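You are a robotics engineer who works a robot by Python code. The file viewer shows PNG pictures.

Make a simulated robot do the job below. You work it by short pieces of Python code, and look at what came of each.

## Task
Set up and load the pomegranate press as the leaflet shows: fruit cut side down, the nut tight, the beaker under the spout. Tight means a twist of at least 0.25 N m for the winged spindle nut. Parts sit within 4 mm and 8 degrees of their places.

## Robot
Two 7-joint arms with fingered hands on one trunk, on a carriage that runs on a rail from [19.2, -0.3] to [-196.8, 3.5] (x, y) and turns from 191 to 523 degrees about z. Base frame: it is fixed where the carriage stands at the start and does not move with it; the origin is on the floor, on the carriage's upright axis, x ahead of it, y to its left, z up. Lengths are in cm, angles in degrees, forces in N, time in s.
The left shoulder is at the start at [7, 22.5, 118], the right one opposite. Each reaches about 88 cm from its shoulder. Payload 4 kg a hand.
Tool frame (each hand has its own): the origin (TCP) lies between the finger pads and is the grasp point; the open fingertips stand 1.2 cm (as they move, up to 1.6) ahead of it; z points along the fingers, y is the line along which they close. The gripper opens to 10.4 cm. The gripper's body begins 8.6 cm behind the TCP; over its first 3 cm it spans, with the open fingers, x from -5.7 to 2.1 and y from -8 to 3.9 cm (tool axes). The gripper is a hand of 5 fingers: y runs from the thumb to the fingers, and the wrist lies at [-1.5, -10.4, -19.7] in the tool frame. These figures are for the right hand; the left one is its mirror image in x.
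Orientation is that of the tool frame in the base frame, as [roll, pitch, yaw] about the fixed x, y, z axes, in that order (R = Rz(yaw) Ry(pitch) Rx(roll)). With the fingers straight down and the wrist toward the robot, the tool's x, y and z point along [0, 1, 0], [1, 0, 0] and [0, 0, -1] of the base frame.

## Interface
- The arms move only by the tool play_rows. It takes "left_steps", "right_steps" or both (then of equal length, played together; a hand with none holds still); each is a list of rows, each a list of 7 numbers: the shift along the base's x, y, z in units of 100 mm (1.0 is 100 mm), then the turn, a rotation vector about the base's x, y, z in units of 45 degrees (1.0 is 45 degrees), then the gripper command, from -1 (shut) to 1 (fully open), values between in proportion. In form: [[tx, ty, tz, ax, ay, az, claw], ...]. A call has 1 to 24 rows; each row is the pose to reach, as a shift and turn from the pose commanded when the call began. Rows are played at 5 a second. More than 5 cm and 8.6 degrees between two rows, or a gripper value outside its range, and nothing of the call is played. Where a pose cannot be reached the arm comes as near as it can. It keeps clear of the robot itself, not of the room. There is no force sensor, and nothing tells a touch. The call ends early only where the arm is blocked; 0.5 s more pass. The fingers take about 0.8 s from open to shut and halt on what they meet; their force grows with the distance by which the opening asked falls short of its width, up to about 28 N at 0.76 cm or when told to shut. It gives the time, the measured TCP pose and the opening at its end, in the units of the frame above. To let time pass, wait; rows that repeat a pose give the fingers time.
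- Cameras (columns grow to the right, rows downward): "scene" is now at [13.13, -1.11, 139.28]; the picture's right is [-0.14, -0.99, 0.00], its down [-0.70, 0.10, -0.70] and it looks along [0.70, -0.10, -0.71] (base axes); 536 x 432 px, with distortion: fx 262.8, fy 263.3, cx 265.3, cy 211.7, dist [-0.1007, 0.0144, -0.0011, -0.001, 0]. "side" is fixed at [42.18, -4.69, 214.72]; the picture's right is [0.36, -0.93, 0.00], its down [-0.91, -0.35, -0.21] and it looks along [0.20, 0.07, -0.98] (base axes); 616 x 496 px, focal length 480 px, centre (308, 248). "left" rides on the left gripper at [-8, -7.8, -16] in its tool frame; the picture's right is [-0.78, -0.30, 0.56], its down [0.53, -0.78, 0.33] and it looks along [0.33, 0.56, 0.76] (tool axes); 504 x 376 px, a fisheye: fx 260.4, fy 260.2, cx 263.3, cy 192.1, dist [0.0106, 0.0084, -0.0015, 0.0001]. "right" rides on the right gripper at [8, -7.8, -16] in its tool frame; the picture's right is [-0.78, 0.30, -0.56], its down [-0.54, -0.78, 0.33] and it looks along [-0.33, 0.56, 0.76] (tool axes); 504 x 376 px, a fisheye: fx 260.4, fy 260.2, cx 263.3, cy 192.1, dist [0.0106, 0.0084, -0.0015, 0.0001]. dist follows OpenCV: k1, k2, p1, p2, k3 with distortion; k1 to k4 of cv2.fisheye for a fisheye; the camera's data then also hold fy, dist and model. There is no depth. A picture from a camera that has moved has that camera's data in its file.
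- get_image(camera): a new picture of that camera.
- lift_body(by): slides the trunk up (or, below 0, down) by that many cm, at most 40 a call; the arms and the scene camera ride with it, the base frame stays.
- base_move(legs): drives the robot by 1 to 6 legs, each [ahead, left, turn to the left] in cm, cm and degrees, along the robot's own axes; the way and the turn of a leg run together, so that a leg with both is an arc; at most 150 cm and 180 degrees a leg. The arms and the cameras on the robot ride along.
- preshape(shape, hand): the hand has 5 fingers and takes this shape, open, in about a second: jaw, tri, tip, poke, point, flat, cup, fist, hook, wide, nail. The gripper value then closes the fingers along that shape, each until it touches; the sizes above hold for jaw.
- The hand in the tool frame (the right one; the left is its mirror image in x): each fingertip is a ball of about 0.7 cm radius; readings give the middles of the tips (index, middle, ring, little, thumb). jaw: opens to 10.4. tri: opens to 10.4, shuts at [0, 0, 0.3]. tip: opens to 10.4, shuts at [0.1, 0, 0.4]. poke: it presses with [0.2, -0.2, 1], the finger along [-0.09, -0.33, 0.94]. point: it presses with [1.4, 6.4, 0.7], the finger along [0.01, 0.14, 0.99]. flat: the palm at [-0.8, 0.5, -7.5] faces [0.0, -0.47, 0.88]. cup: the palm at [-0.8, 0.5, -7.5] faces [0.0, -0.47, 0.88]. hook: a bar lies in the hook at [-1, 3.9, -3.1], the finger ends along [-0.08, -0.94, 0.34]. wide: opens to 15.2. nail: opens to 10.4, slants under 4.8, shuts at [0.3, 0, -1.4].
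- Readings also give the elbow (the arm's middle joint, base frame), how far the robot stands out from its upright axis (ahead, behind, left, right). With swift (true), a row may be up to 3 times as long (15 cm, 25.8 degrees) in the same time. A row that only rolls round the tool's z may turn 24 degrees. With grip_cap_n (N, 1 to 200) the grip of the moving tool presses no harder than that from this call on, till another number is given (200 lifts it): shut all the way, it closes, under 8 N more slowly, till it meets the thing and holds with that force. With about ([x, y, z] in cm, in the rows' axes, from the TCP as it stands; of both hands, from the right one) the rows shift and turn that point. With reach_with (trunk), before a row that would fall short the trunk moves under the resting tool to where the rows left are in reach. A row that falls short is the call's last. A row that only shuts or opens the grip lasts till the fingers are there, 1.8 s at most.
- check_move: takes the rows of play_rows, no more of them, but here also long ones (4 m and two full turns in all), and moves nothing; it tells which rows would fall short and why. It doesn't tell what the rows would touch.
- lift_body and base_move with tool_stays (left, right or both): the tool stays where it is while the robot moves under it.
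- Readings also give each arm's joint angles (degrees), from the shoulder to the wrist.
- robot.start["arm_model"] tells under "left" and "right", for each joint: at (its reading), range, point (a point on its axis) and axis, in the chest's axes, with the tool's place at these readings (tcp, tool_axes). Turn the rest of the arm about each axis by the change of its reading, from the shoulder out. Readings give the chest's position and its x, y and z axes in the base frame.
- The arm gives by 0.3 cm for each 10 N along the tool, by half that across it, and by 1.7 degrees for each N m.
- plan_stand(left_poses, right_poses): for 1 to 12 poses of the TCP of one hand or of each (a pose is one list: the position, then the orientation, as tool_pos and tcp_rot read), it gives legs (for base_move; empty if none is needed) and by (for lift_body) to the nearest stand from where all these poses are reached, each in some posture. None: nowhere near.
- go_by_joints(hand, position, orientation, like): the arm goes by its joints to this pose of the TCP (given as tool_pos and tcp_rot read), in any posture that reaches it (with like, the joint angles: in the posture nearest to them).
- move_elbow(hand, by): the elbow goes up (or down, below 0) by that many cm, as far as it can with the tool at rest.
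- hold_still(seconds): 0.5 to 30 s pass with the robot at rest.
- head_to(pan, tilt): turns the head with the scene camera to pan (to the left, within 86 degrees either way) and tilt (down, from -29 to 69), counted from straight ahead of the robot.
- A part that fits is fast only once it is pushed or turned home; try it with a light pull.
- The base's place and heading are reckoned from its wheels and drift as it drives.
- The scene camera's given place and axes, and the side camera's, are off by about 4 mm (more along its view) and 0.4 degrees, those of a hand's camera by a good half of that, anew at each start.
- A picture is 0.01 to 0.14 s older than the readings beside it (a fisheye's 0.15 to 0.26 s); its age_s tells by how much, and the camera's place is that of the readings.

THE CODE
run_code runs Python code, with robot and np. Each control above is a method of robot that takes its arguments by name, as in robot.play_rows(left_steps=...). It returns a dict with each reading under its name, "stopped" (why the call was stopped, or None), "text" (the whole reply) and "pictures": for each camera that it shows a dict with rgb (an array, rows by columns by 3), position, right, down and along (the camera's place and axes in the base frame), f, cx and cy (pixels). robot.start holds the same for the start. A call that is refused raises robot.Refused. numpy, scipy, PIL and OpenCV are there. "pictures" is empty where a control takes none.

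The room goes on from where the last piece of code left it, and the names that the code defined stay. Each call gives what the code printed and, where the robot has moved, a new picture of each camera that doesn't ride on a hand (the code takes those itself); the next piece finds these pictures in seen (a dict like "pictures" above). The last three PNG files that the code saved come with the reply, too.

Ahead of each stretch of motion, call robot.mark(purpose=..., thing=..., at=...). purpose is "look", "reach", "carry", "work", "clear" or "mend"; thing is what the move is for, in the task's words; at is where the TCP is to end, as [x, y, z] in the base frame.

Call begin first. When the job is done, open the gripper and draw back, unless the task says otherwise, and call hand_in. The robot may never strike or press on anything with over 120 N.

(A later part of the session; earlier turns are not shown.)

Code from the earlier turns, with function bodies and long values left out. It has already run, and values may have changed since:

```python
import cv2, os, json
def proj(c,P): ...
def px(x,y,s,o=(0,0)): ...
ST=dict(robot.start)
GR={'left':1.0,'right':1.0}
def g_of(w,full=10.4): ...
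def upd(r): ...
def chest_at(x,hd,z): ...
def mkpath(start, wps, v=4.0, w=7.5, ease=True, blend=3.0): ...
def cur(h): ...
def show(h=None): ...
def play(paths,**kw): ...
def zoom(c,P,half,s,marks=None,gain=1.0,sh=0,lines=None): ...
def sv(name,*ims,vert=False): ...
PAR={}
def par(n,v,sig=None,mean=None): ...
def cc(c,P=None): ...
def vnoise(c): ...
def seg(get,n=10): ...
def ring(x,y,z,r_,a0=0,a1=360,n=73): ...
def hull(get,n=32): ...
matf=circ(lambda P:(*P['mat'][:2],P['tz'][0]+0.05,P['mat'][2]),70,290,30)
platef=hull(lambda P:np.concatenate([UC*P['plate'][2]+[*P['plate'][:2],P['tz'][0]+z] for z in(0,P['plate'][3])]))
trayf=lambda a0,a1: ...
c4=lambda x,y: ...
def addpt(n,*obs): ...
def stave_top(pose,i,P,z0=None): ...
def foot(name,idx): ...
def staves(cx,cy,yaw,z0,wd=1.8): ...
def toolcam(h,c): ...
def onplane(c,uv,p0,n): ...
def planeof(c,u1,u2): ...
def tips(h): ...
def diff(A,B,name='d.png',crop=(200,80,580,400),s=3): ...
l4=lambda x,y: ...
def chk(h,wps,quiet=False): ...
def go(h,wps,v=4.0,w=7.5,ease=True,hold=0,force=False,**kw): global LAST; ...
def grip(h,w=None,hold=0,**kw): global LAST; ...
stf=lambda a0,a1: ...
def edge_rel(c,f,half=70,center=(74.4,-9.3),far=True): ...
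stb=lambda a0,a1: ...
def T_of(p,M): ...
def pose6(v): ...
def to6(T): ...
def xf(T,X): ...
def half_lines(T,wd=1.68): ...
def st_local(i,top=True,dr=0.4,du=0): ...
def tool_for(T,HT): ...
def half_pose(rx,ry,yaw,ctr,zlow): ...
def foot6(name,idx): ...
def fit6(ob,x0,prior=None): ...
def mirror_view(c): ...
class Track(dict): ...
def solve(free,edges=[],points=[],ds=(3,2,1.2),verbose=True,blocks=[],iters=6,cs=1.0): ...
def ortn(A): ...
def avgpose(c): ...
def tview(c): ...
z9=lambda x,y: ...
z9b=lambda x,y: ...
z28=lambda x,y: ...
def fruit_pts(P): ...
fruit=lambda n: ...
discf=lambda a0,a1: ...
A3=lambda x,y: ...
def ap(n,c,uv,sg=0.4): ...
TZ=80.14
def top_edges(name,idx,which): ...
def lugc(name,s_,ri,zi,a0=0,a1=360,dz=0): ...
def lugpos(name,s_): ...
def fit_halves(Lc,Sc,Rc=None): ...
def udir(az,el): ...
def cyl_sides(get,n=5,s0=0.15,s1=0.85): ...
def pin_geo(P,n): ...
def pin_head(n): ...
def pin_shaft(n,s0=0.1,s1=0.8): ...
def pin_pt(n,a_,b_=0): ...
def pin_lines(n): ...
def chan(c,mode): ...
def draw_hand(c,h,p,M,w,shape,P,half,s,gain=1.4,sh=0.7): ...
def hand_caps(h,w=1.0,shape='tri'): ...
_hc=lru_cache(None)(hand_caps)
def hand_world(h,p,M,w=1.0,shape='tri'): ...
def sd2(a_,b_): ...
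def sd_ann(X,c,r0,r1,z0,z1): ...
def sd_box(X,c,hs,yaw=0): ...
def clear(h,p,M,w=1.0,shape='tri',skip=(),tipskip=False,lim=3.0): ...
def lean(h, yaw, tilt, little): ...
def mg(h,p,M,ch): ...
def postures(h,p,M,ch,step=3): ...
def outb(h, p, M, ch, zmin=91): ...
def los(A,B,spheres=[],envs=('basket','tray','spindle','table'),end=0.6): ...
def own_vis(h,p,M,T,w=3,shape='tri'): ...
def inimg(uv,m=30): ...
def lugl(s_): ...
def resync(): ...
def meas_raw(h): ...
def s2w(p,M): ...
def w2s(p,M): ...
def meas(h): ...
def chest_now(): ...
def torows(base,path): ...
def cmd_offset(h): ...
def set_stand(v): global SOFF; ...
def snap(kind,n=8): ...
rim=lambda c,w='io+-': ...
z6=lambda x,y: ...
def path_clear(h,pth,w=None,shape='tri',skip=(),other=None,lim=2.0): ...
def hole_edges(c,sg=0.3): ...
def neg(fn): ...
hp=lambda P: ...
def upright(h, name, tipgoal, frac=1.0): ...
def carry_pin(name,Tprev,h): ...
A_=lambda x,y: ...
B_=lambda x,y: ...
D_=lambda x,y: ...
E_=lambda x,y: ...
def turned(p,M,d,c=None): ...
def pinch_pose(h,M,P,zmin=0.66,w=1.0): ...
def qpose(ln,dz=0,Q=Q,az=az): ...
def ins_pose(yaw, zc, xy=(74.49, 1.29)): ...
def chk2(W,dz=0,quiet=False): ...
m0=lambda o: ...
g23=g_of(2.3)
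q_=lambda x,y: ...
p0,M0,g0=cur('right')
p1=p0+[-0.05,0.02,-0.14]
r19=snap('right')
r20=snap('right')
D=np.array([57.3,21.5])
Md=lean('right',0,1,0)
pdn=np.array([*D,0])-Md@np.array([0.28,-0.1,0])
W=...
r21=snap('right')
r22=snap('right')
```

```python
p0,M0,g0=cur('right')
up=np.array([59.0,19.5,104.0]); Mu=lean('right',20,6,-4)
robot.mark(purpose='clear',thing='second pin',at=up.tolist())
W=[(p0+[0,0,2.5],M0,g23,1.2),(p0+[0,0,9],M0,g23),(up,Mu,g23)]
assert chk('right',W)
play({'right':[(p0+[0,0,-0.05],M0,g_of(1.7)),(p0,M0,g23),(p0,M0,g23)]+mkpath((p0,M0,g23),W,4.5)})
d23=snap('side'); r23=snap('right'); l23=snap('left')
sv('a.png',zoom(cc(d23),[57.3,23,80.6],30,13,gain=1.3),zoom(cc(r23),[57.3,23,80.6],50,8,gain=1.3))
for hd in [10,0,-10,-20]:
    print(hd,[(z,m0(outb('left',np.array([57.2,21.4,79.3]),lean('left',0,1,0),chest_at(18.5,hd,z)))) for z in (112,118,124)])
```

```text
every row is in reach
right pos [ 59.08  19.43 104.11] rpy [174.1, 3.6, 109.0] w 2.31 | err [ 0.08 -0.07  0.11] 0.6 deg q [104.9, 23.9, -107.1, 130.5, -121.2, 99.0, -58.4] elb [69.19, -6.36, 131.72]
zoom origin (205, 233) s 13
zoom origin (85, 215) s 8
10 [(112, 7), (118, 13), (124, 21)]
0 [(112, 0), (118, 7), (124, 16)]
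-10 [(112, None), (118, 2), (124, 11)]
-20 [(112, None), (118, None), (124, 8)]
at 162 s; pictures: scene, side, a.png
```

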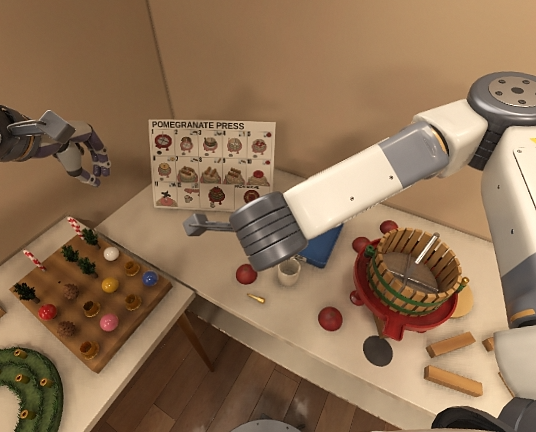

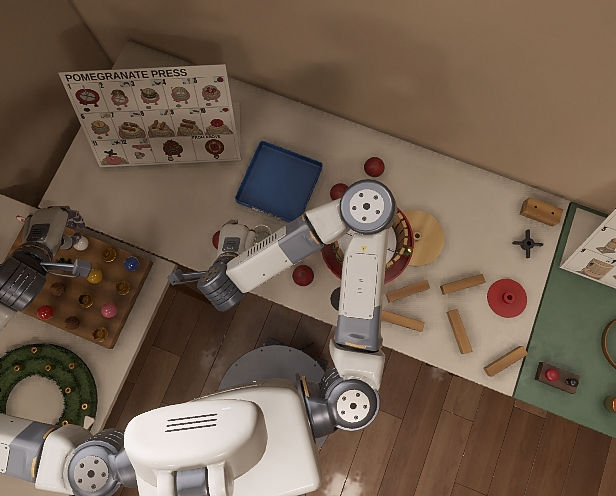

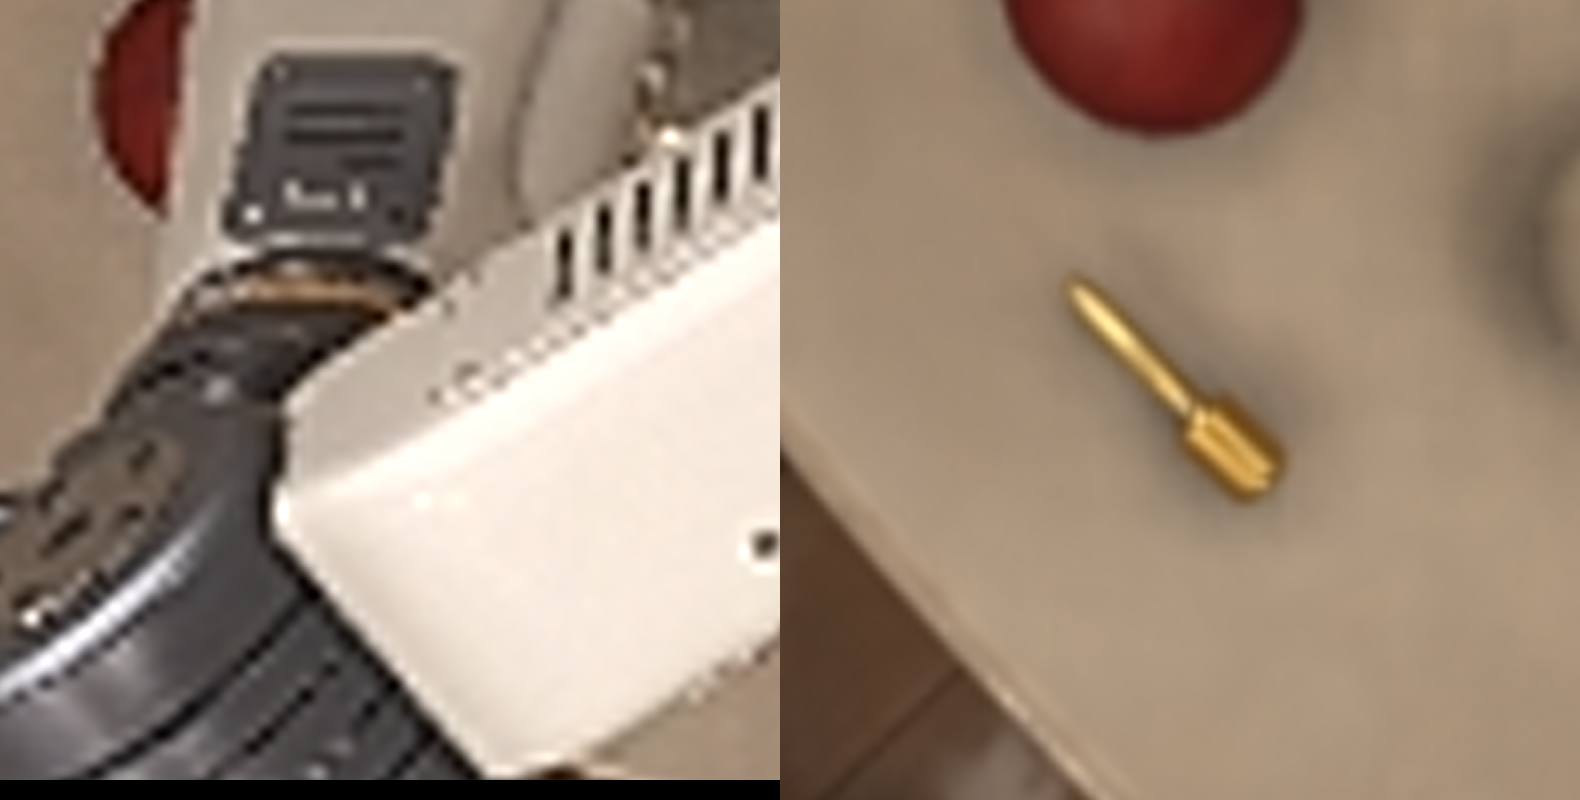

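```python
o=(85,215)
par('pin2',[57.3,21.7,80.82,90,-5.7],[1,1,.03,20,.5])
solve(['pin2'],[],[(r23,pin_pt('pin2',1,1),px(1068-780,275,8,o),.8),(r23,pin_pt('pin2',0,0),px(1232-780,448,8,o),.5)])
def overlay(c,h,w,shape,P0=None,half=70,s=6,gain=1.3,caps=None):
    p_,M_=meas(h); X,rr=hand_world(h,p_,M_,w,shape) if caps is None else (caps[:,:3]@M_.T+p_,caps[:,3]); k=cc(c)
    ctr=p_+M_@np.array([0,0,-5.]) if P0 is None else P0
    im=zoom(k,ctr,half,s,gain=gain); u,v=proj(k,ctr)[0]; x0,y0=int(round(u-half)),int(round(v-half))
    m=np.zeros(im.shape[:2],np.uint8)
    for x,r_ in zip(X,rr):
        d=x-k['position']; e1=np.cross(d,[.1,.2,1]); e1/=np.linalg.norm(e1); e2=np.cross(d,e1); e2/=np.linalg.norm(e2); t=np.linspace(0,2*np.pi,16)[:,None]
        q=(proj(k,x+r_*(np.cos(t)*e1+np.sin(t)*e2))-[x0,y0]+.5)*s-.5; cv2.fillPoly(m,[q.round().astype(np.int32)],1)
    cs,_=cv2.findContours(m,cv2.RETR_LIST,cv2.CHAIN_APPROX_NONE); im2=im.copy(); cv2.drawContours(im2,cs,-1,(0,255,0),1)
    for q in (proj(k,tips(h))-[x0,y0]+.5)*s-.5: cv2.drawMarker(im2,(int(q[0]),int(q[1])),(0,255,255),cv2.MARKER_CROSS,9,1)
    return im2
s23=snap('scene')
sv('a.png',cv2.resize(r23['rgb'],None,fx=1.6,fy=1.6,interpolation=cv2.INTER_CUBIC),cv2.resize(l23['rgb'],None,fx=1.6,fy=1.6,interpolation=cv2.INTER_CUBIC))
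sv('b.png',overlay(s23,'left',0.9,'tri',half=50,s=8),overlay(l23,'right',2.3,'tip',half=70,s=6))
```

```text
pin2 [57.34 21.82 80.82 90.87 -5.7 ] +- [0.08 0.06 0.03 1.96 0.5 ]
points Ri118:0.1 Ri118:0.0
zoom origin (32, 105) s 8
zoom origin (501, 50) s 6
at 162 s; pictures: a.png, b.png
```

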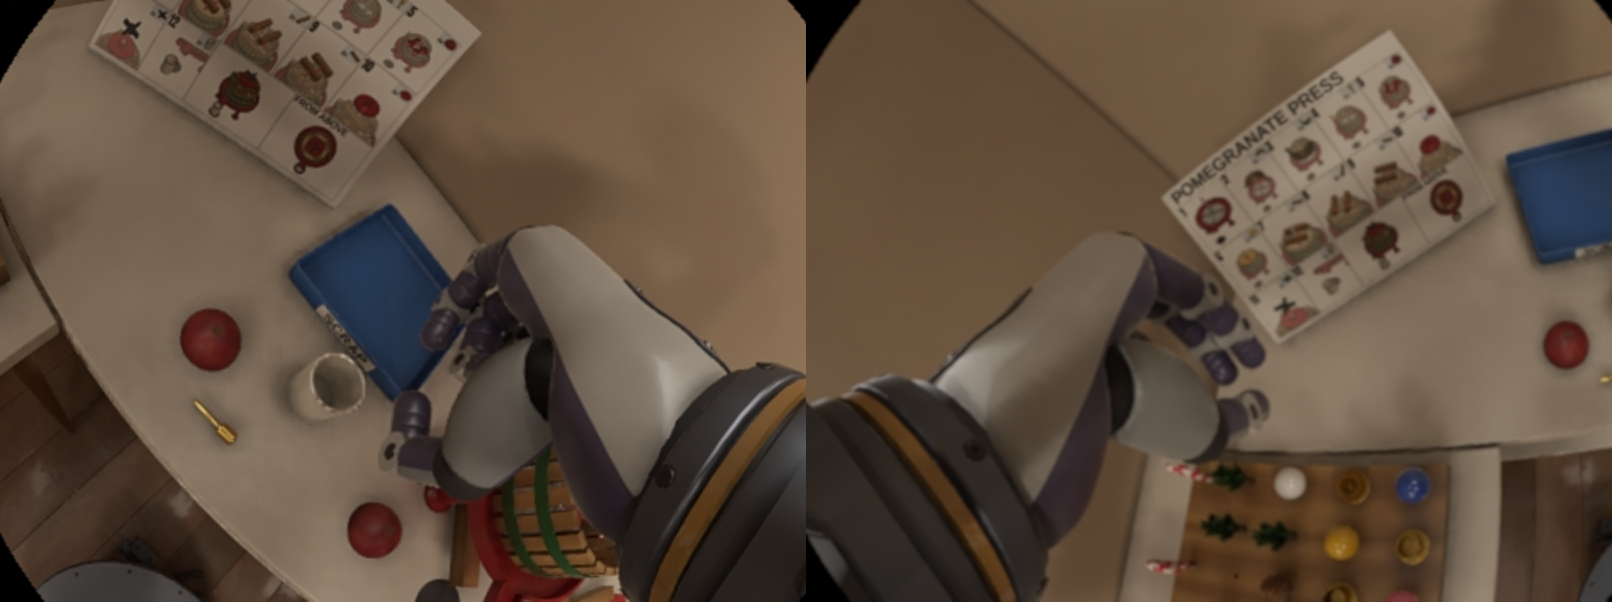

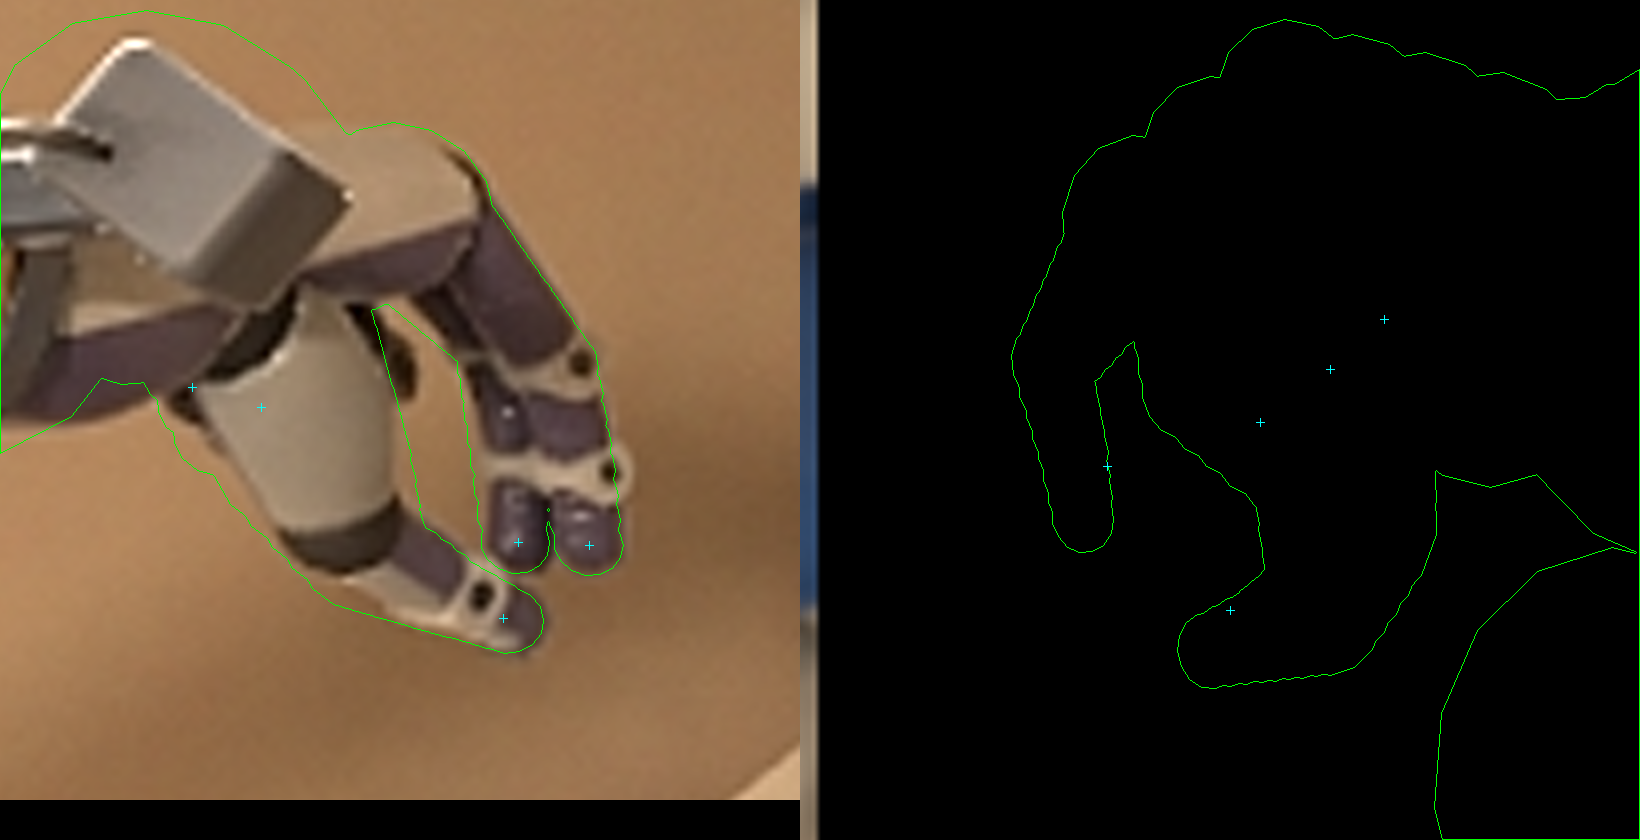

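```python
FS=89.17; SPX=np.array([74.42,-9.36])
def sd_basket(X):
    r_=np.hypot(X[:,0],X[:,1]); dr=np.abs(r_-8.925)-0.405; dz=X[:,2]-98.06
    return np.where(dz>0,np.hypot(np.maximum(dr,0),dz),np.maximum(dr,dz))
def sd_sp(X):
    dr=np.hypot(X[:,0],X[:,1])-0.65; dz=X[:,2]-106.6
    return np.where(dz>0,np.hypot(np.maximum(dr,0),dz),dr)
def fr_clear(S_,M_,F,h,zt=0.8):
    # fruit base centre F (rel. to the spindle), h over the floor; tips' middle zt over the base
    p_=np.array([F[0],F[1],FS+h+zt])-M_@np.array([0,0,0.3]); X=S_[:,:3]@M_.T+p_
    return (sd_basket(X)-S_[:,3]).min(),(sd_sp(X)-S_[:,3]).min()
for shape in ['tip','tri']:
    S_=hand_caps('right',5.9,shape); print(shape,'rows: direction of the spindle from the fruit, in the tool frame (0 = index side, 90 = fingers side); cols lean')
    print('     ',[ln for ln in range(-30,41,5)])
    for phi in range(-180,180,15):
        row=[]
        for ln in range(-30,41,5):
            bh=99
            for tl in (-2,3,8):
                # spindle lies along -x world from the fruit; tool x azimuth = yaw+90, tool y azimuth = yaw
                M_=lean('right',90+phi,tl,ln)
                for h in np.arange(0,7.1,0.25):
                    if min(fr_clear(S_,M_,(4.74,0),h))>0.1: bh=min(bh,h); break
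            row.append(bh)
        print('%5d'%phi,' '.join('%4.1f'%x if x<99 else '   -' for x in row))
```

```text
tip rows: direction of the spindle from the fruit, in the tool frame (0 = index side, 90 = fingers side); cols lean
      [-30, -25, -20, -15, -10, -5, 0, 5, 10, 15, 20, 25, 30, 35, 40]
 -180  6.2  6.0  5.2  4.8  2.2    -    -    -    -    -    -    -    -    -    -
 -165  6.5  6.2  5.8  5.2  6.2    -    -    -    -    -    -    -    -    -    -
 -150    -    -  7.0  6.8    -    -    -    -    -    -    -    -    -    -    -
 -135    -    -    -    -    -    -    -    -    -    -    -    -    -    -    -
 -120    -    -    -    -    -    -    -    -    -    -    -    -    -    -    -
 -105    -    -    -    -    -    -    -    -    -    -    -    -    -    -    -
  -90    -    -    -    -    -    -    -    -    -    -    -    -    -    -    -
  -75    -    -    -    -    -    -    -    -    -    -    -    -    -    -    -
  -60    -    -    -    -    -    -    -    -    -    -    -    -    -    -    -
  -45    -    -    -    -    -    -  4.2  6.5  6.8  6.8    -    -    -    -    -
  -30    -    -    -    -    -  4.0  4.5  4.8  5.2  5.8  6.0  6.5  6.8    -    -
  -15    -    -    -    -  3.5  4.0  4.5  4.8  5.2  5.8  6.0  6.5  6.8    -    -
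    0    -    -    -    -  3.5  4.0  4.5  4.8  5.2  5.8  6.0  6.5  6.8    -    -
   15    -    -    -    -  3.5  4.0  4.5  4.8  5.5  6.0  6.2  6.5  7.0    -    -
   30    -    -    -    -    -  4.8  5.8  6.5  6.8  7.0    -    -    -    -    -
   45    -    -    -    -    -    -    -    -    -    -    -    -    -    -    -
   60    -    -    -    -    -    -    -    -    -    -    -    -    -    -    -
   75    -    -    -    -    -    -    -    -    -    -    -    -    -    -    -
   90    -    -    -    -    -    -    -    -    -    -    -    -    -    -    -
  105    -    -    -    -    -    -    -    -    -    -    -    -    -    -    -
  120    -    -    -    -    -    -    -    -    -    -    -    -    -    -    -
  135    -    -    -    -    -    -    -    -    -    -    -    -    -    -    -
  150    -    -    -    -    -    -    -    -    -    -    -    -    -    -    -
  165  6.8  6.5  6.0  5.5    -    -    -    -    -    -    -    -    -    -    -
tri rows: direction of the spindle from the fruit, in the tool frame (0 = index side, 90 = fingers side); cols lean
      [-30, -25, -20, -15, -10, -5, 0, 5, 10, 15, 20, 25, 30, 35, 40]
 -180  6.8  6.2  5.8  4.8  3.2    -    -    -    -    -    -    -    -    -    -
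 -165    -    -  6.8  6.2  6.5    -    -    -    -    -    -    -    -    -    -
 -150    -    -    -    -    -    -    -    -    -    -    -    -    -    -    -
 -135    -    -    -    -    -    -    -    -    -    -    -    -    -    -    -
 -120    -    -    -    -    -    -    -    -    -    -    -    -    -    -    -
 -105    -    -    -    -    -    -    -    -    -    -    -    -    -    -    -
  -90    -    -    -    -    -    -    -    -    -    -    -    -    -    -    -
  -75    -    -    -    -    -    -    -    -    -    -    -    -    -    -    -
  -60    -    -    -    -    -    -    -    -    -    -    -    -    -    -    -
  -45    -    -    -    -    -    -    -    -    -    -    -    -    -    -    -
  -30    -    -    -    -    -    -    -    -    -    -    -    -    -    -    -
  -15    -    -    -    -  3.5  4.2  5.8  6.2  7.0    -    -    -    -    -    -
    0    -    -    -    -  3.5  4.0  4.5  4.8  5.2  5.8  6.0  6.5  6.8    -    -
   15    -    -    -    -  3.5  4.0  4.5  4.8  5.5  6.0  6.2  6.5  7.0    -    -
   30    -    -    -    -    -  4.8  5.8  6.5  6.8  7.0    -    -    -    -    -
   45    -    -    -    -    -    -    -    -    -    -    -    -    -    -    -
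   60    -    -    -    -    -    -    -    -    -    -    -    -    -    -    -
   75    -    -    -    -    -    -    -    -    -    -    -    -    -    -    -
   90    -    -    -    -    -    -    -    -    -    -    -    -    -    -    -
  105    -    -    -    -    -    -    -    -    -    -    -    -    -    -    -
  120    -    -    -    -    -    -    -    -    -    -    -    -    -    -    -
  135    -    -    -    -    -    -    -    -    -    -    -    -    -    -    -
  150    -    -    -    -    -    -    -    -    -    -    -    -    -    -    -
  165  6.8  6.5  6.0  5.5    -    -    -    -    -    -    -    -    -    -    -
at 162 s; pictures: none, as the robot has not moved
```

```python
from scipy.optimize import minimize
def parts(S_,M_,F,h,zt=0.8):
    p_=np.array([F[0],F[1],FS+h+zt])-M_@np.array([0.1,0,0.3]); X=S_[:,:3]@M_.T+p_
    a1=sd_basket(X)-S_[:,3]; a2=sd_sp(X)-S_[:,3]; return a1,a2
for shape in ['tip','tri']:
  S_=hand_caps('right',5.9,shape)
  for side in (0,180):
    for rr_ in (4.4,4.74,5.05):
      out=[]
      for h in (0,1,2,3,3.5,4,4.5):
        bst=(-9,)
        for phi0 in (-20,0,20):
            f_=lambda x:-min(*[a_.min() for a_ in parts(S_,lean('right',90+side+x[0],np.clip(x[2],-3,9),x[1]),(rr_,0),h)])
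            r_=minimize(f_,[phi0,-8,3],method='Nelder-Mead',options=dict(xatol=.2,fatol=.01,initial_simplex=np.array([phi0,-8,3])+np.vstack([np.zeros(3),np.diag([8,3,4])])))
            if -r_.fun>bst[0]: bst=(-r_.fun,*r_.x)
        out.append('%.2f(%d,%d,%d)'%(bst[0],bst[1],bst[2],np.clip(bst[3],-3,9)))
      print(shape,side,rr_,' '.join(out))
```

```text
tip 0 4.4 0.03(23,-8,0) 0.03(15,-10,3) 0.03(15,-10,3) 0.07(9,-10,6) 0.24(4,-9,9) 0.48(4,-7,9) 0.78(3,-5,9)
tip 0 4.74 -0.00(28,-9,-3) -0.01(29,-9,-3) -0.01(29,-9,-3) 0.04(7,-13,7) 0.26(5,-11,9) 0.54(4,-9,9) 0.83(-6,-7,5)
tip 0 5.05 -0.07(26,-12,-3) -0.07(26,-12,-3) -0.07(26,-12,-3) 0.04(5,-15,9) 0.29(5,-13,9) 0.59(5,-11,9) 0.88(0,-9,9)
tip 180 4.4 -0.07(10,-12,9) 0.09(20,-14,9) 0.16(10,-14,5) 0.24(7,-15,4) 0.28(1,-15,1) 0.33(5,-16,4) 0.38(5,-17,4)
tip 180 4.74 -0.05(7,-10,9) 0.12(12,-11,9) 0.17(6,-10,3) 0.23(1,-11,1) 0.27(2,-12,1) 0.29(4,-13,5) 0.35(0,-13,2)
tip 180 5.05 -0.09(-5,-6,-3) 0.08(0,-7,0) 0.14(0,-8,0) 0.22(-4,-8,-3) 0.25(-2,-9,-1) 0.28(-2,-9,-1) 0.33(-5,-10,-2)
tri 0 4.4 0.03(23,-8,0) 0.03(15,-10,3) 0.03(15,-10,3) 0.07(9,-10,6) 0.24(4,-9,9) 0.48(4,-7,9) 0.78(3,-5,9)
tri 0 4.74 -0.00(28,-9,-3) -0.01(29,-9,-3) -0.01(29,-9,-3) 0.04(7,-13,7) 0.26(5,-11,9) 0.54(4,-9,9) 0.85(2,-7,9)
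tri 0 5.05 -0.07(26,-12,-3) -0.07(26,-12,-3) -0.07(26,-12,-3) 0.04(5,-15,9) 0.29(5,-13,9) 0.59(5,-11,9) 0.82(7,-8,2)
tri 180 4.4 -0.07(10,-12,9) 0.08(18,-14,8) 0.13(14,-14,9) 0.19(9,-14,6) 0.22(5,-15,3) 0.27(2,-16,4) 0.32(0,-17,3)
tri 180 4.74 -0.05(7,-10,9) 0.10(12,-11,9) 0.13(7,-10,5) 0.18(1,-11,1) 0.21(0,-12,1) 0.24(0,-12,1) 0.27(0,-13,2)
tri 180 5.05 -0.08(8,-8,9) 0.06(-3,-7,-2) 0.13(-4,-8,-3) 0.18(-5,-8,-3) 0.19(-4,-8,-3) 0.21(-4,-9,-2) 0.26(-6,-10,-2)
at 162 s; pictures: none, as the robot has not moved
```

```python
def place_pose(h,sx,sy,hh=3.8,ln=-9,tl=6,off=3.42,dphi=0):
    F=SPX+off*np.array([sx,sy]); a_=np.degrees(np.arctan2(-sy,-sx)); yw=a_-90 if h=='right' else a_+90; yw=(yw+180)%360-180+dphi
    M_=lean(h,yw,tl,ln); return np.array([*F,FS+hh+0.8])-M_@np.array([0,0,0.3]),M_
def bestyaw(h,xy,ch,yaws,ln=-9,tl=6):
    o=[(m0(outb(h,np.array([*xy,81.3]),lean(h,yw,tl,ln),ch)),yw) for yw in yaws]; o=[x for x in o if x[0] is not None]; return max(o) if o else None
for hd in [0,6,12,18]:
  for z in [118,124]:
    ch=chest_at(18.5,hd,z)
    print(hd,z,'pin',m0(outb('left',np.array([57.2,21.5,79.3]),lean('left',0,1,0),ch)),'place NL FL NR FR',[m0(outb(h,*place_pose(h,sx,sy),ch)) for h,sx,sy in [('left',-1,1),('left',1,1),('right',-1,-1),('right',1,-1)]],
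      'fD',bestyaw('left',PAR['fD'],ch,(0,30,60)),'fB',bestyaw('left',PAR['fB'],ch,(-75,-60,-45)),'fC',bestyaw('right',PAR['fC'],ch,(-45,-20,0,30)),'fA',bestyaw('right',PAR['fA'],ch,(0,20,40,60)),'nut',bestyaw('right',(91.9,-52.7),ch,(-40,-20,0),0,3))
```

```text
0 118 pin 7 place NL FL NR FR [8, 43, 6, 20] fD (16, 60) fB (43, -45) fC (22, 0) fA (7, 20) nut (34, -40)
0 124 pin 16 place NL FL NR FR [10, 42, 15, 29] fD (23, 30) fB (40, -45) fC (19, 0) fA None nut (16, -40)
6 118 pin 11 place NL FL NR FR [6, 35, 3, 22] fD (19, 30) fB (33, -45) fC (21, 0) fA (29, 20) nut (44, -40)
6 124 pin 19 place NL FL NR FR [5, 34, 13, 30] fD (27, 30) fB (30, -45) fC (19, -20) fA (19, 20) nut (33, -40)
12 118 pin 15 place NL FL NR FR [0, 26, 4, 26] fD (24, 30) fB (23, -45) fC (20, 0) fA (36, 20) nut (41, -40)
12 124 pin 22 place NL FL NR FR [None, 26, 14, 30] fD (29, 30) fB (19, -45) fC (18, 0) fA (36, 20) nut (41, -40)
18 118 pin 19 place NL FL NR FR [None, 18, 1, 23] fD (28, 30) fB (12, -45) fC (17, 0) fA (44, 60) nut (42, -40)
18 124 pin 26 place NL FL NR FR [None, 18, 12, 26] fD (31, 0) fB (4, -45) fC (17, 0) fA (32, 60) nut (41, -40)
at 162 s; pictures: none, as the robot has not moved
```

```python
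ch=chest_at(18.5,6,124.3)
print([ (dp,[m0(outb(h,*place_pose(h,sx,sy,dphi=dp),ch)) for h,sx,sy in [('left',-1,1),('left',1,1),('right',-1,-1),('right',1,-1)]]) for dp in (-25,-15,0,15,25)])
```

```text
[(-25, [14, 36, 10, 18]), (-15, [10, 36, 12, 21]), (0, [5, 34, 17, 30]), (15, [1, 30, 19, 28]), (25, [None, 27, 24, 33])]
at 162 s; pictures: none, as the robot has not moved
```

```python
LUGL=np.array([74.49,1.29,95.58]); NBL=np.array([-0.26,-0.12,-1.5])
def lpose(yaw,zc,ln=84.3,tl=1,xy=LUGL[:2]):
    M_=lean('left',yaw,tl,ln); return np.array([*xy,zc])-M_@NBL,M_
print([(yw,m0(outb('left',*lpose(yw,96.4),ch))) for yw in (-15,-5,5,15)])
LH=hand_world('left',*lpose(0,100.3),2.0,'tip'); keep=_hc('left',2.0,'tip')[:,2]<-0.9; LH=(LH[0][keep],LH[1][keep])
res=[]
for x in (62,66,70,74):
  for y in (-22,-18,-14,-10,-6):
    for z in (100,103,106,110):
      for yw in (-20,0,20,40):
        for tl in (0,15,30):
          for ln in (-25,-10,5):
            M_=lean('right',yw,tl,ln); p_=np.array([x,y,z],float); uv,D_,gap,k=own_vis('right',p_,M_,LUGL,2.3,'tip')
            if not inimg(uv,45) or gap<5 or D_>30: continue
            v_=k['position']-LUGL; el=np.degrees(np.arcsin(v_[2]/D_)); azm=np.degrees(np.arctan2(v_[1],v_[0]))%360
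            if el>50 or not 175<azm<208: continue
            if los(k['position'],LUGL+[0,0,0.3],[LH],envs=('basket','spindle'))<0.35: continue
            if clear('right',p_,M_,2.3,'tip',lim=3): continue
            res.append((D_,el,azm,x,y,z,yw,tl,ln))
print(len(res)); out=[]
for r_ in sorted(res)[:400]:
    o=outb('right',np.array(r_[3:6],float),lean('right',*r_[6:]),ch)
    if o: out.append((o[0],round(r_[0]),round(r_[1]),round(r_[2]),*r_[3:]))
out.sort(reverse=True); print(out[:25])
```

```text
[(-15, 42), (-5, 46), (5, 51), (15, 46)]
63
[(12, 29, 49, 208, 70, -18, 106, 20, 0, -25), (11, 28, 42, 182, 66, -10, 103, 20, 0, -25), (10, 30, 38, 184, 66, -6, 103, 40, 0, -25), (8, 29, 41, 189, 70, -6, 106, 40, 15, -25), (7, 29, 50, 208, 66, -18, 103, 0, 0, -10), (7, 28, 41, 193, 66, -14, 103, 20, 0, -25), (7, 27, 37, 189, 70, -6, 103, 40, 15, -25), (5, 28, 44, 182, 66, -10, 103, 0, 15, -10), (4, 30, 40, 183, 66, -6, 103, 20, 15, -10), (4, 29, 44, 175, 70, -6, 110, 20, 30, -25), (4, 29, 42, 207, 70, -18, 106, 20, 15, -25), (3, 28, 35, 184, 66, -10, 103, 20, 15, -25), (2, 28, 44, 193, 66, -14, 103, 0, 15, -10), (2, 28, 35, 182, 66, -10, 103, 0, 30, -10), (2, 25, 47, 194, 70, -14, 103, -20, 30, 5), (1, 30, 46, 193, 66, -10, 103, 0, 15, 5), (1, 27, 45, 194, 70, -14, 106, 0, 30, -10), (1, 25, 40, 184, 66, -14, 103, 0, 15, -25), (0, 29, 44, 186, 70, -10, 110, 20, 30, -25), (0, 29, 40, 182, 66, -10, 106, 0, 30, -10), (0, 29, 34, 194, 66, -14, 103, 20, 15, -25), (0, 27, 41, 191, 66, -14, 103, -20, 30, 5)]
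at 162 s; pictures: none, as the robot has not moved
```

```python
for h,w_ in [('right',2.3),('left',10)]:
    pt=[(*turned(*cur(h)[:2],d,np.array([18.4,-0.3,0])),0) for d in np.arange(0,-33,-2)]; print(h,pt[15][0].round(1),path_clear(h,pt,w_,'tip',lim=6))
robot.mark(purpose='reach',thing='second pin',at=[57.3,21.5,79.3])
r_=upd(robot.preshape(shape='nail',hand='left')); GR['left']=1.0
r_=upd(robot.base_move(legs=[[0,0,-29]])); print(r_['stopped'], ST['robot x, y, heading'], ST['chest position'])
STAND=4; par('stand4',np.array(PAR['stand3']),[.3,.3,.5]); resync(); show()
r24=snap('right'); l24=snap('left'); s24=snap('scene')
sv('a.png',cv2.resize(r24['rgb'],None,fx=1.7,fy=1.7,interpolation=cv2.INTER_CUBIC),cv2.resize(l24['rgb'],None,fx=1.7,fy=1.7,interpolation=cv2.INTER_CUBIC))
```

```text
right [ 63.5  -3.5 104. ] {'basket': (5.07, 16)}
left [ 68.6  27.7 118.1] {}
None [18.61, 0.11, 7.1] [18.57, -0.26, 124.32]
left cmd offset [ 0.09 -0.01  0.03]
right cmd offset [ 0.06 -0.01  0.02]
left pos [ 67.66  29.29 118.03] rpy [170.1, -0.1, 86.5] w 10.2 | err [-0.09  0.01 -0.03] 0.0 deg q [96.0, 65.5, -74.4, 123.6, 68.8, -74.6, 49.5] elb [34.3, 54.82, 126.9]
right pos [ 63.51  -2.11 104.02] rpy [174.0, 3.9, 80.7] w 2.31 | err [-0.06  0.01 -0.02] 0.0 deg q [104.9, 23.9, -107.1, 130.5, -121.2, 99.0, -58.3] elb [60.64, -29.75, 132.21]
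at 165 s; pictures: scene, side, a.png
```

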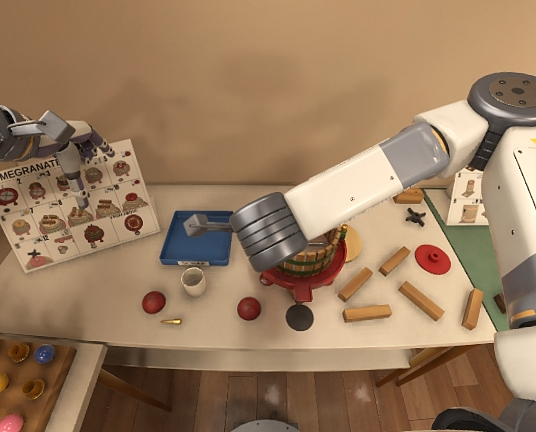

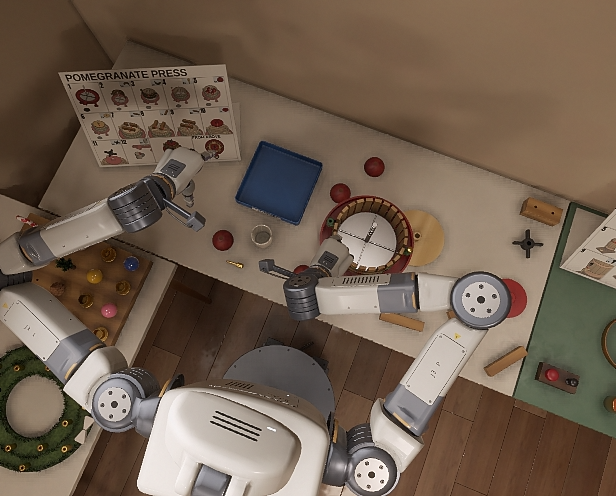

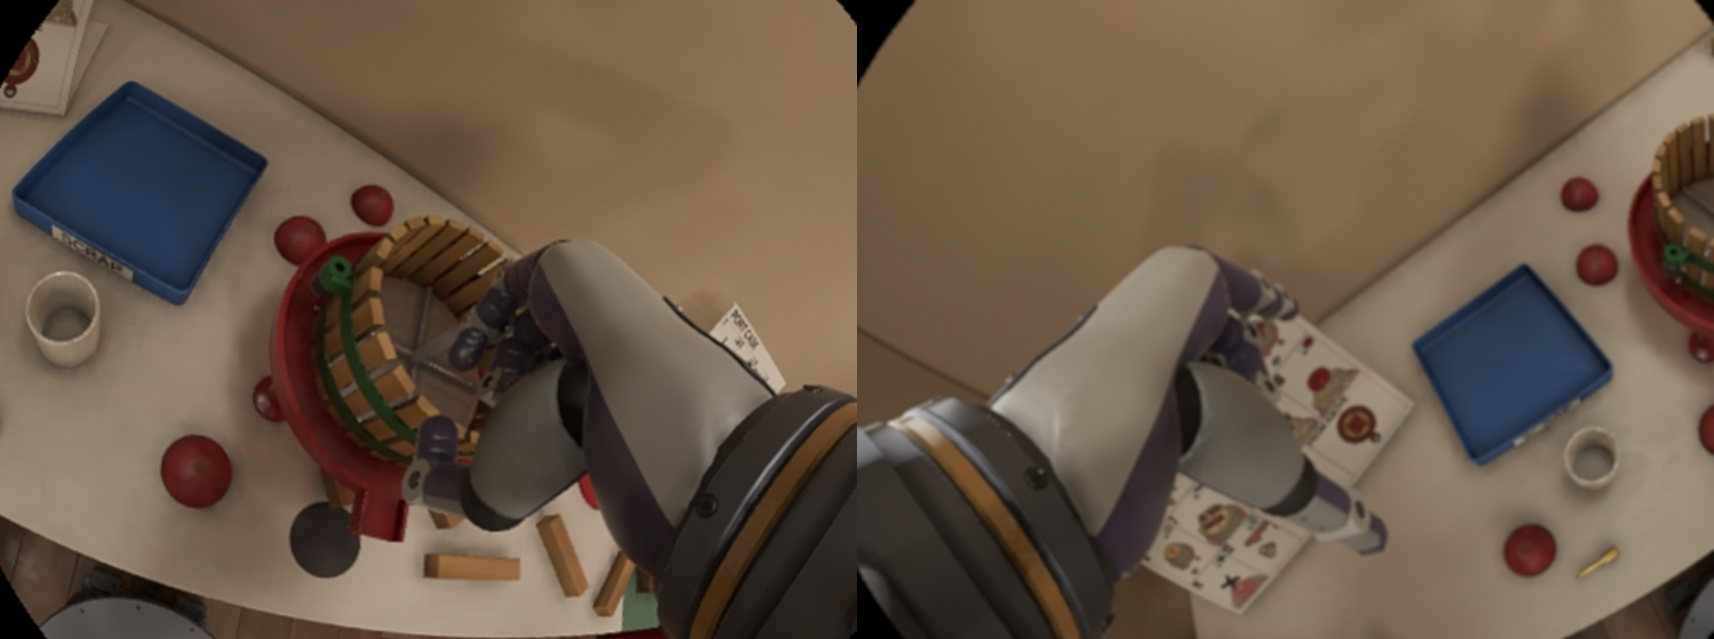

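```python
E=[(s24,fruit('fC'),'red'),(s24,fruit('fD'),'red'),(s24,matf,'dark'),(s24,platef,'red'),(l24,fruit('fA'),'red'),(l24,fruit('fB'),'red'),(l24,fruit('fD'),'red'),(r24,fruit('fA'),'red'),(r24,fruit('fC'),'red')]
solve(['stand4']+['v_'+v['name'] for v in (s24,l24,r24)],E); set_stand(PAR['stand4'])
P=PAR['pin2'][:3].copy(); az=PAR['pin2'][3]; NBL=np.array([-0.3,-0.05,-1.5])
Mg=lean('left',az-90,1,0); pg=np.array([P[0],P[1],TZ+0.58])-Mg@NBL; pre=pg+[0,0,2.6]
WL=[(np.array([58.5,22.5,92.0]),Mg,g23),(pre,Mg,g23,2.5)]
OBS=(np.array([66,-10,103.0]),lean('right',20,0,-25),GR['right'])
print(chk('left',WL+[(pg,Mg,g23)]),chk('right',[OBS]))
pl_=mkpath(cur('left'),WL,4.5); pr_=mkpath(cur('right'),[OBS],2.0,5)
print(len(pl_),len(pr_),path_clear('left',pl_,None,'tip',lim=3),path_clear('right',pr_,2.3,'tip',lim=4))
play({'left':pl_+[pl_[-1]],'right':pr_})
l25=snap('left'); r25=snap('right'); print(l25['tips'],tips('left')[[0,4]])
sv('a.png',zoom(cc(l25),P+[0,1,0.5],55,8,lines=pin_lines('pin2'),gain=1.3,marks=tips('left')[[0,4]]),zoom(cc(r25),LUGL,55,8,gain=1.3,marks=[LUGL]))
```

```text
stand4 [-0.   -0.17 -0.01] +- [0.05 0.06 0.05]
edges Sc123:24/0.06 Sc123:24/0.07 Sc123:30/0.06 Sc123:32/0.06 Le122:24/0.57 Le122:24/0.57 Le122:24/0.20 Ri121:24/0.22 Ri121:24/0.32
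every row is in reach
every row is in reach
True True
12 9 {'beaker': (2.6, 10), 'table': (0.61, 11)} {}
left pos [57.49 22.17 81.68] rpy [179.0, 0.1, 90.9] w 2.23 | err [ 0.08  0.05 -0.14] 0.1 deg q [54.8, 56.0, -99.8, 126.7, 9.1, -65.8, 87.4] elb [35.58, 52.09, 111.97]
right pos [ 66.14  -9.87 102.96] rpy [-180.0, 24.7, 110.1] w 2.31 | err [ 0.14  0.13 -0.04] 0.3 deg q [111.6, 34.9, -118.1, 133.5, -127.5, 86.0, -97.6] elb [57.78, -36.18, 133.66]
[[-0.29  1.85 -1.34]
 [ 0.91 -0.43 -4.67]
 [ 2.47 -0.72 -5.51]
 [ 3.61 -0.76 -6.16]
 [-0.19 -1.96 -1.55]] [[59.32 21.91 83.05]
 [55.51 21.95 83.2 ]]
zoom origin (214, 190) s 8
zoom origin (143, 41) s 8
at 168 s; pictures: scene, side, a.png
```

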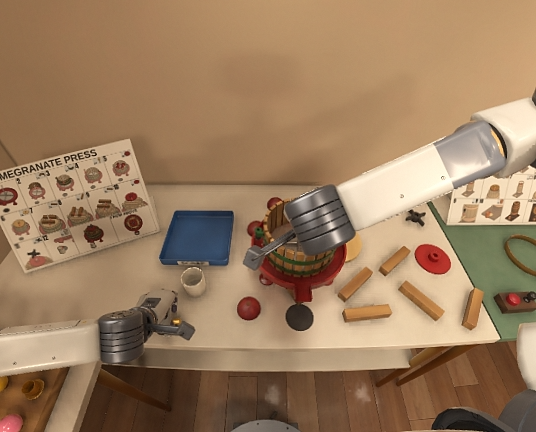

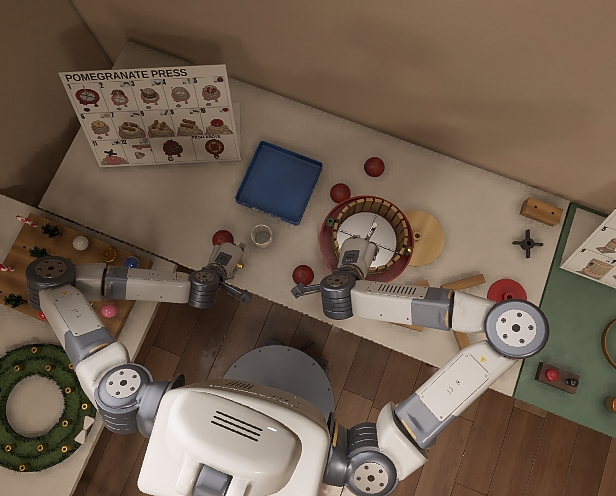

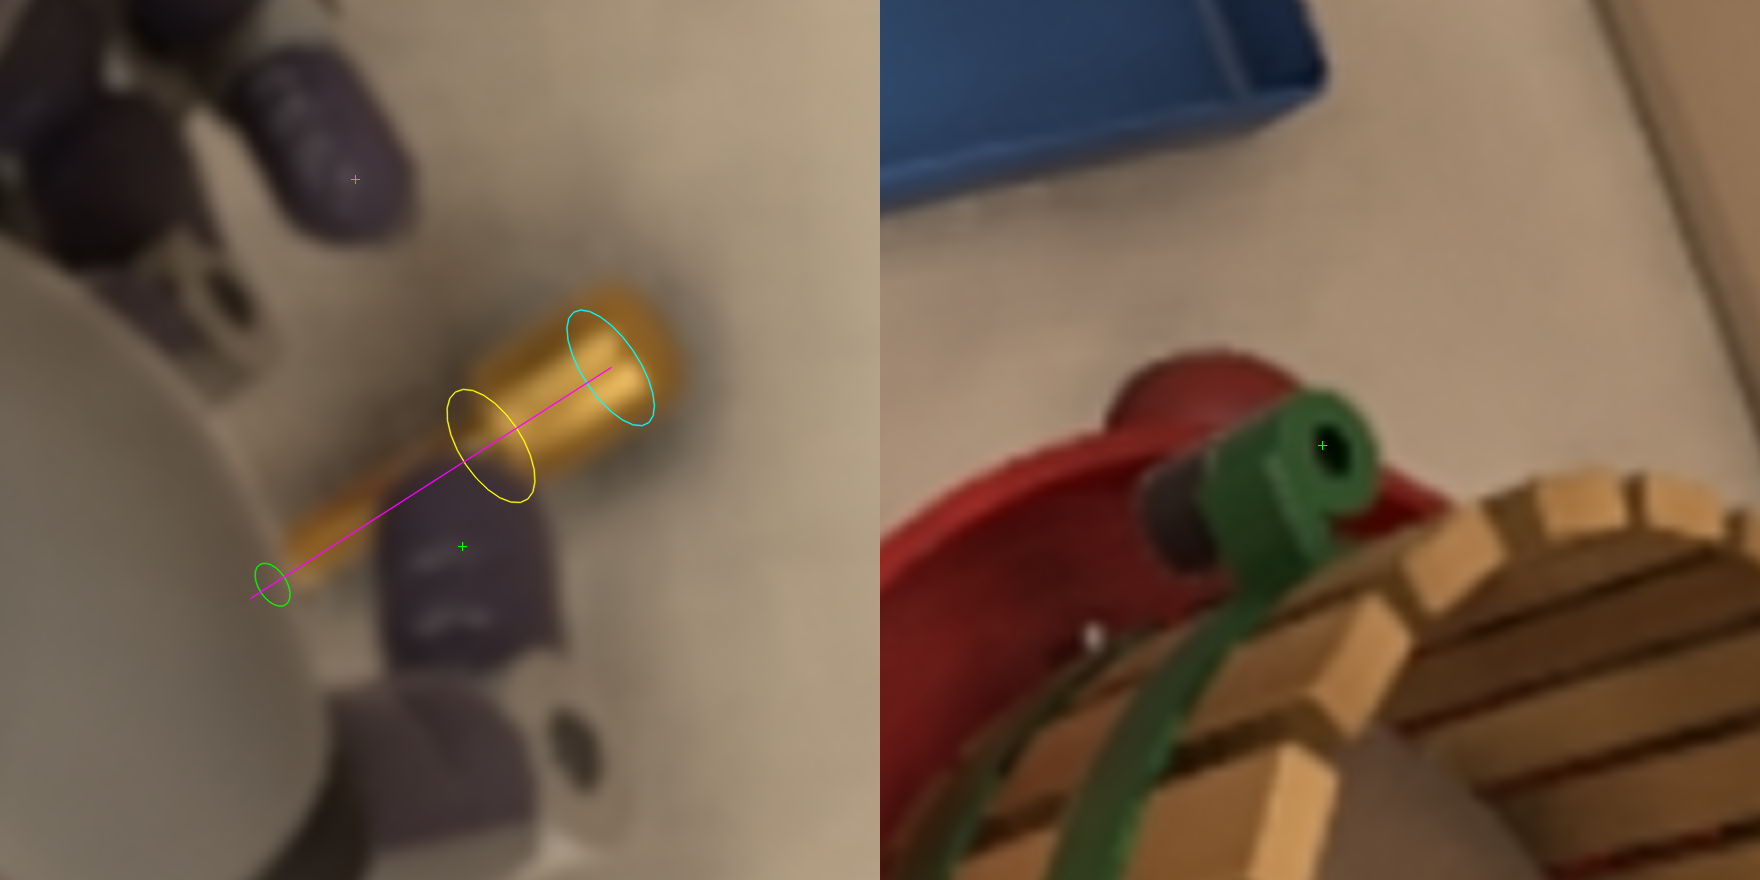

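```python
o=(214,190); q_=lambda x,y:px(x,y,8,o)
par('pin2',PAR['pin2'],[.5,.5,.03,3,.5])
solve(['pin2'],[(l25,pin_head('pin2'),'rgb')],[(l25,pin_pt('pin2',-1,0),q_(632,345),.7),(l25,pin_pt('pin2',1,0),q_(510,425),0.9),(l25,pin_pt('pin2',1,0.78),q_(310,556),0.8)],ds=(3,1.5))
P=PAR['pin2'][:3].copy(); az=PAR['pin2'][3]; NBL=np.array([-0.25,-0.08,-1.45])
Mg=lean('left',az-90,2,0); pg=np.array([P[0],P[1],TZ+0.58])-Mg@NBL-[0.05,0.05,0]; print(pg)
go('left',[(pg+[0,0,1.0],Mg,g23,1.4),(pg,Mg,g23,0.6)],hold=1)
l26=snap('left'); print(l26['tips'][[0,4]],tips('left')[[0,4]])
sv('a.png',zoom(cc(l26),P+[0,.5,0],55,8,lines=pin_lines('pin2'),gain=1.5,marks=tips('left')[[0,4]]))
```

```text
pin2 [57.41 21.57 80.82 91.35 -5.59] +- [0.03 0.04 0.03 1.1  0.49]
edges Le124:6/0.18
points Le124:0.4 Le124:0.3 Le124:0.9
[57.49 21.77 79.27]
left pos [57.48 21.92 79.43] rpy [177.9, 0.1, 91.4] w 2.25 | err [-0.01  0.15  0.16] 0.1 deg q [51.3, 54.1, -100.0, 123.4, 4.3, -64.7, 89.8] elb [35.54, 50.86, 110.42]
[[-0.29  1.85 -1.34]
 [-0.19 -1.96 -1.55]] [[59.29 21.68 80.84]
 [55.47 21.69 80.91]]
zoom origin (203, 182) s 8
at 169 s; pictures: scene, side, a.png
```

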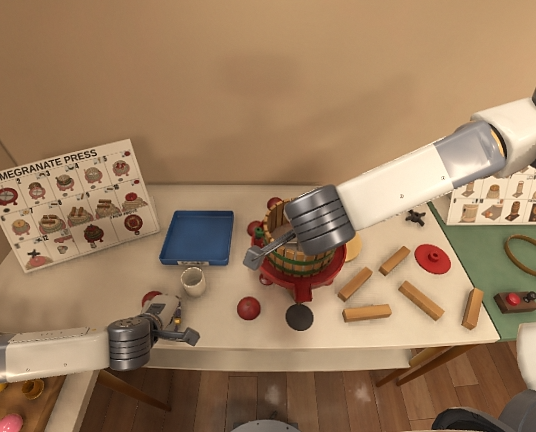

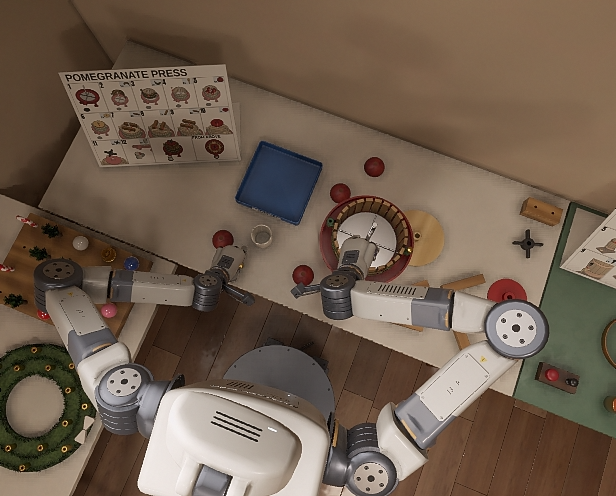

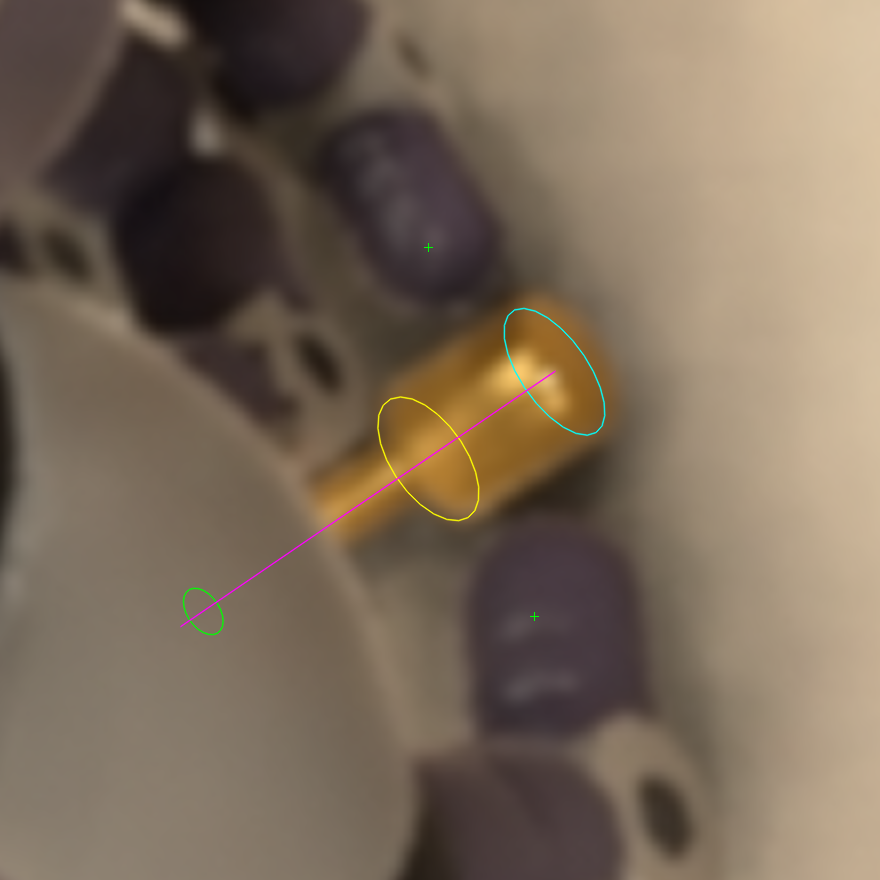

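```python
p0,M0,g0=cur('left'); p1=p0+[0.02,-0.3,-0.17]
play({'left':[(p0+[0.02,-0.3,0.05],M0,g23),(p1,M0,g23),(p1,M0,-1),(p1,M0,-1)]},grip_cap_n=5); print(np.array(ST['left_fingertips'])[[0,4]],tips('left')[[0,4]])
l27=snap('left')
robot.mark(purpose='carry',thing='second pin',at=[74.5,1.3,97])
play({'left':[(p1+[0,0,0.8*i],M0,-1) for i in (1,2,3,3)]}); print(np.array(ST['left_fingertips'])[[0,4]])
l28=snap('left')
sv('a.png',zoom(cc(l27),(262,234),52,8,gain=1.4),zoom(cc(l28),(262,234),52,8,gain=1.4))
```

```text
left pos [57.48 21.48 79.22] rpy [177.8, 0.3, 91.3] w 1.17 | err [-0.03  0.01  0.12] 0.4 deg q [51.0, 53.6, -99.9, 123.4, 3.9, -65.2, 90.0] elb [36.07, 50.77, 110.43]
[[-0.23  1.09 -1.39]
 [-0.19 -1.49 -1.6 ]] [[58.52 21.28 80.65]
 [55.93 21.27 80.76]]
left pos [57.43 21.61 81.35] rpy [177.9, 0.2, 91.5] w 0.82 | err [-0.08  0.14 -0.15] 0.3 deg q [53.7, 54.6, -100.0, 126.4, 6.7, -67.0, 89.2] elb [35.98, 51.3, 111.35]
[[-0.29  1.12 -1.29]
 [-0.29 -1.39 -1.52]]
zoom origin (210, 182) s 8
zoom origin (210, 182) s 8
at 172 s; pictures: scene, side, a.png
```

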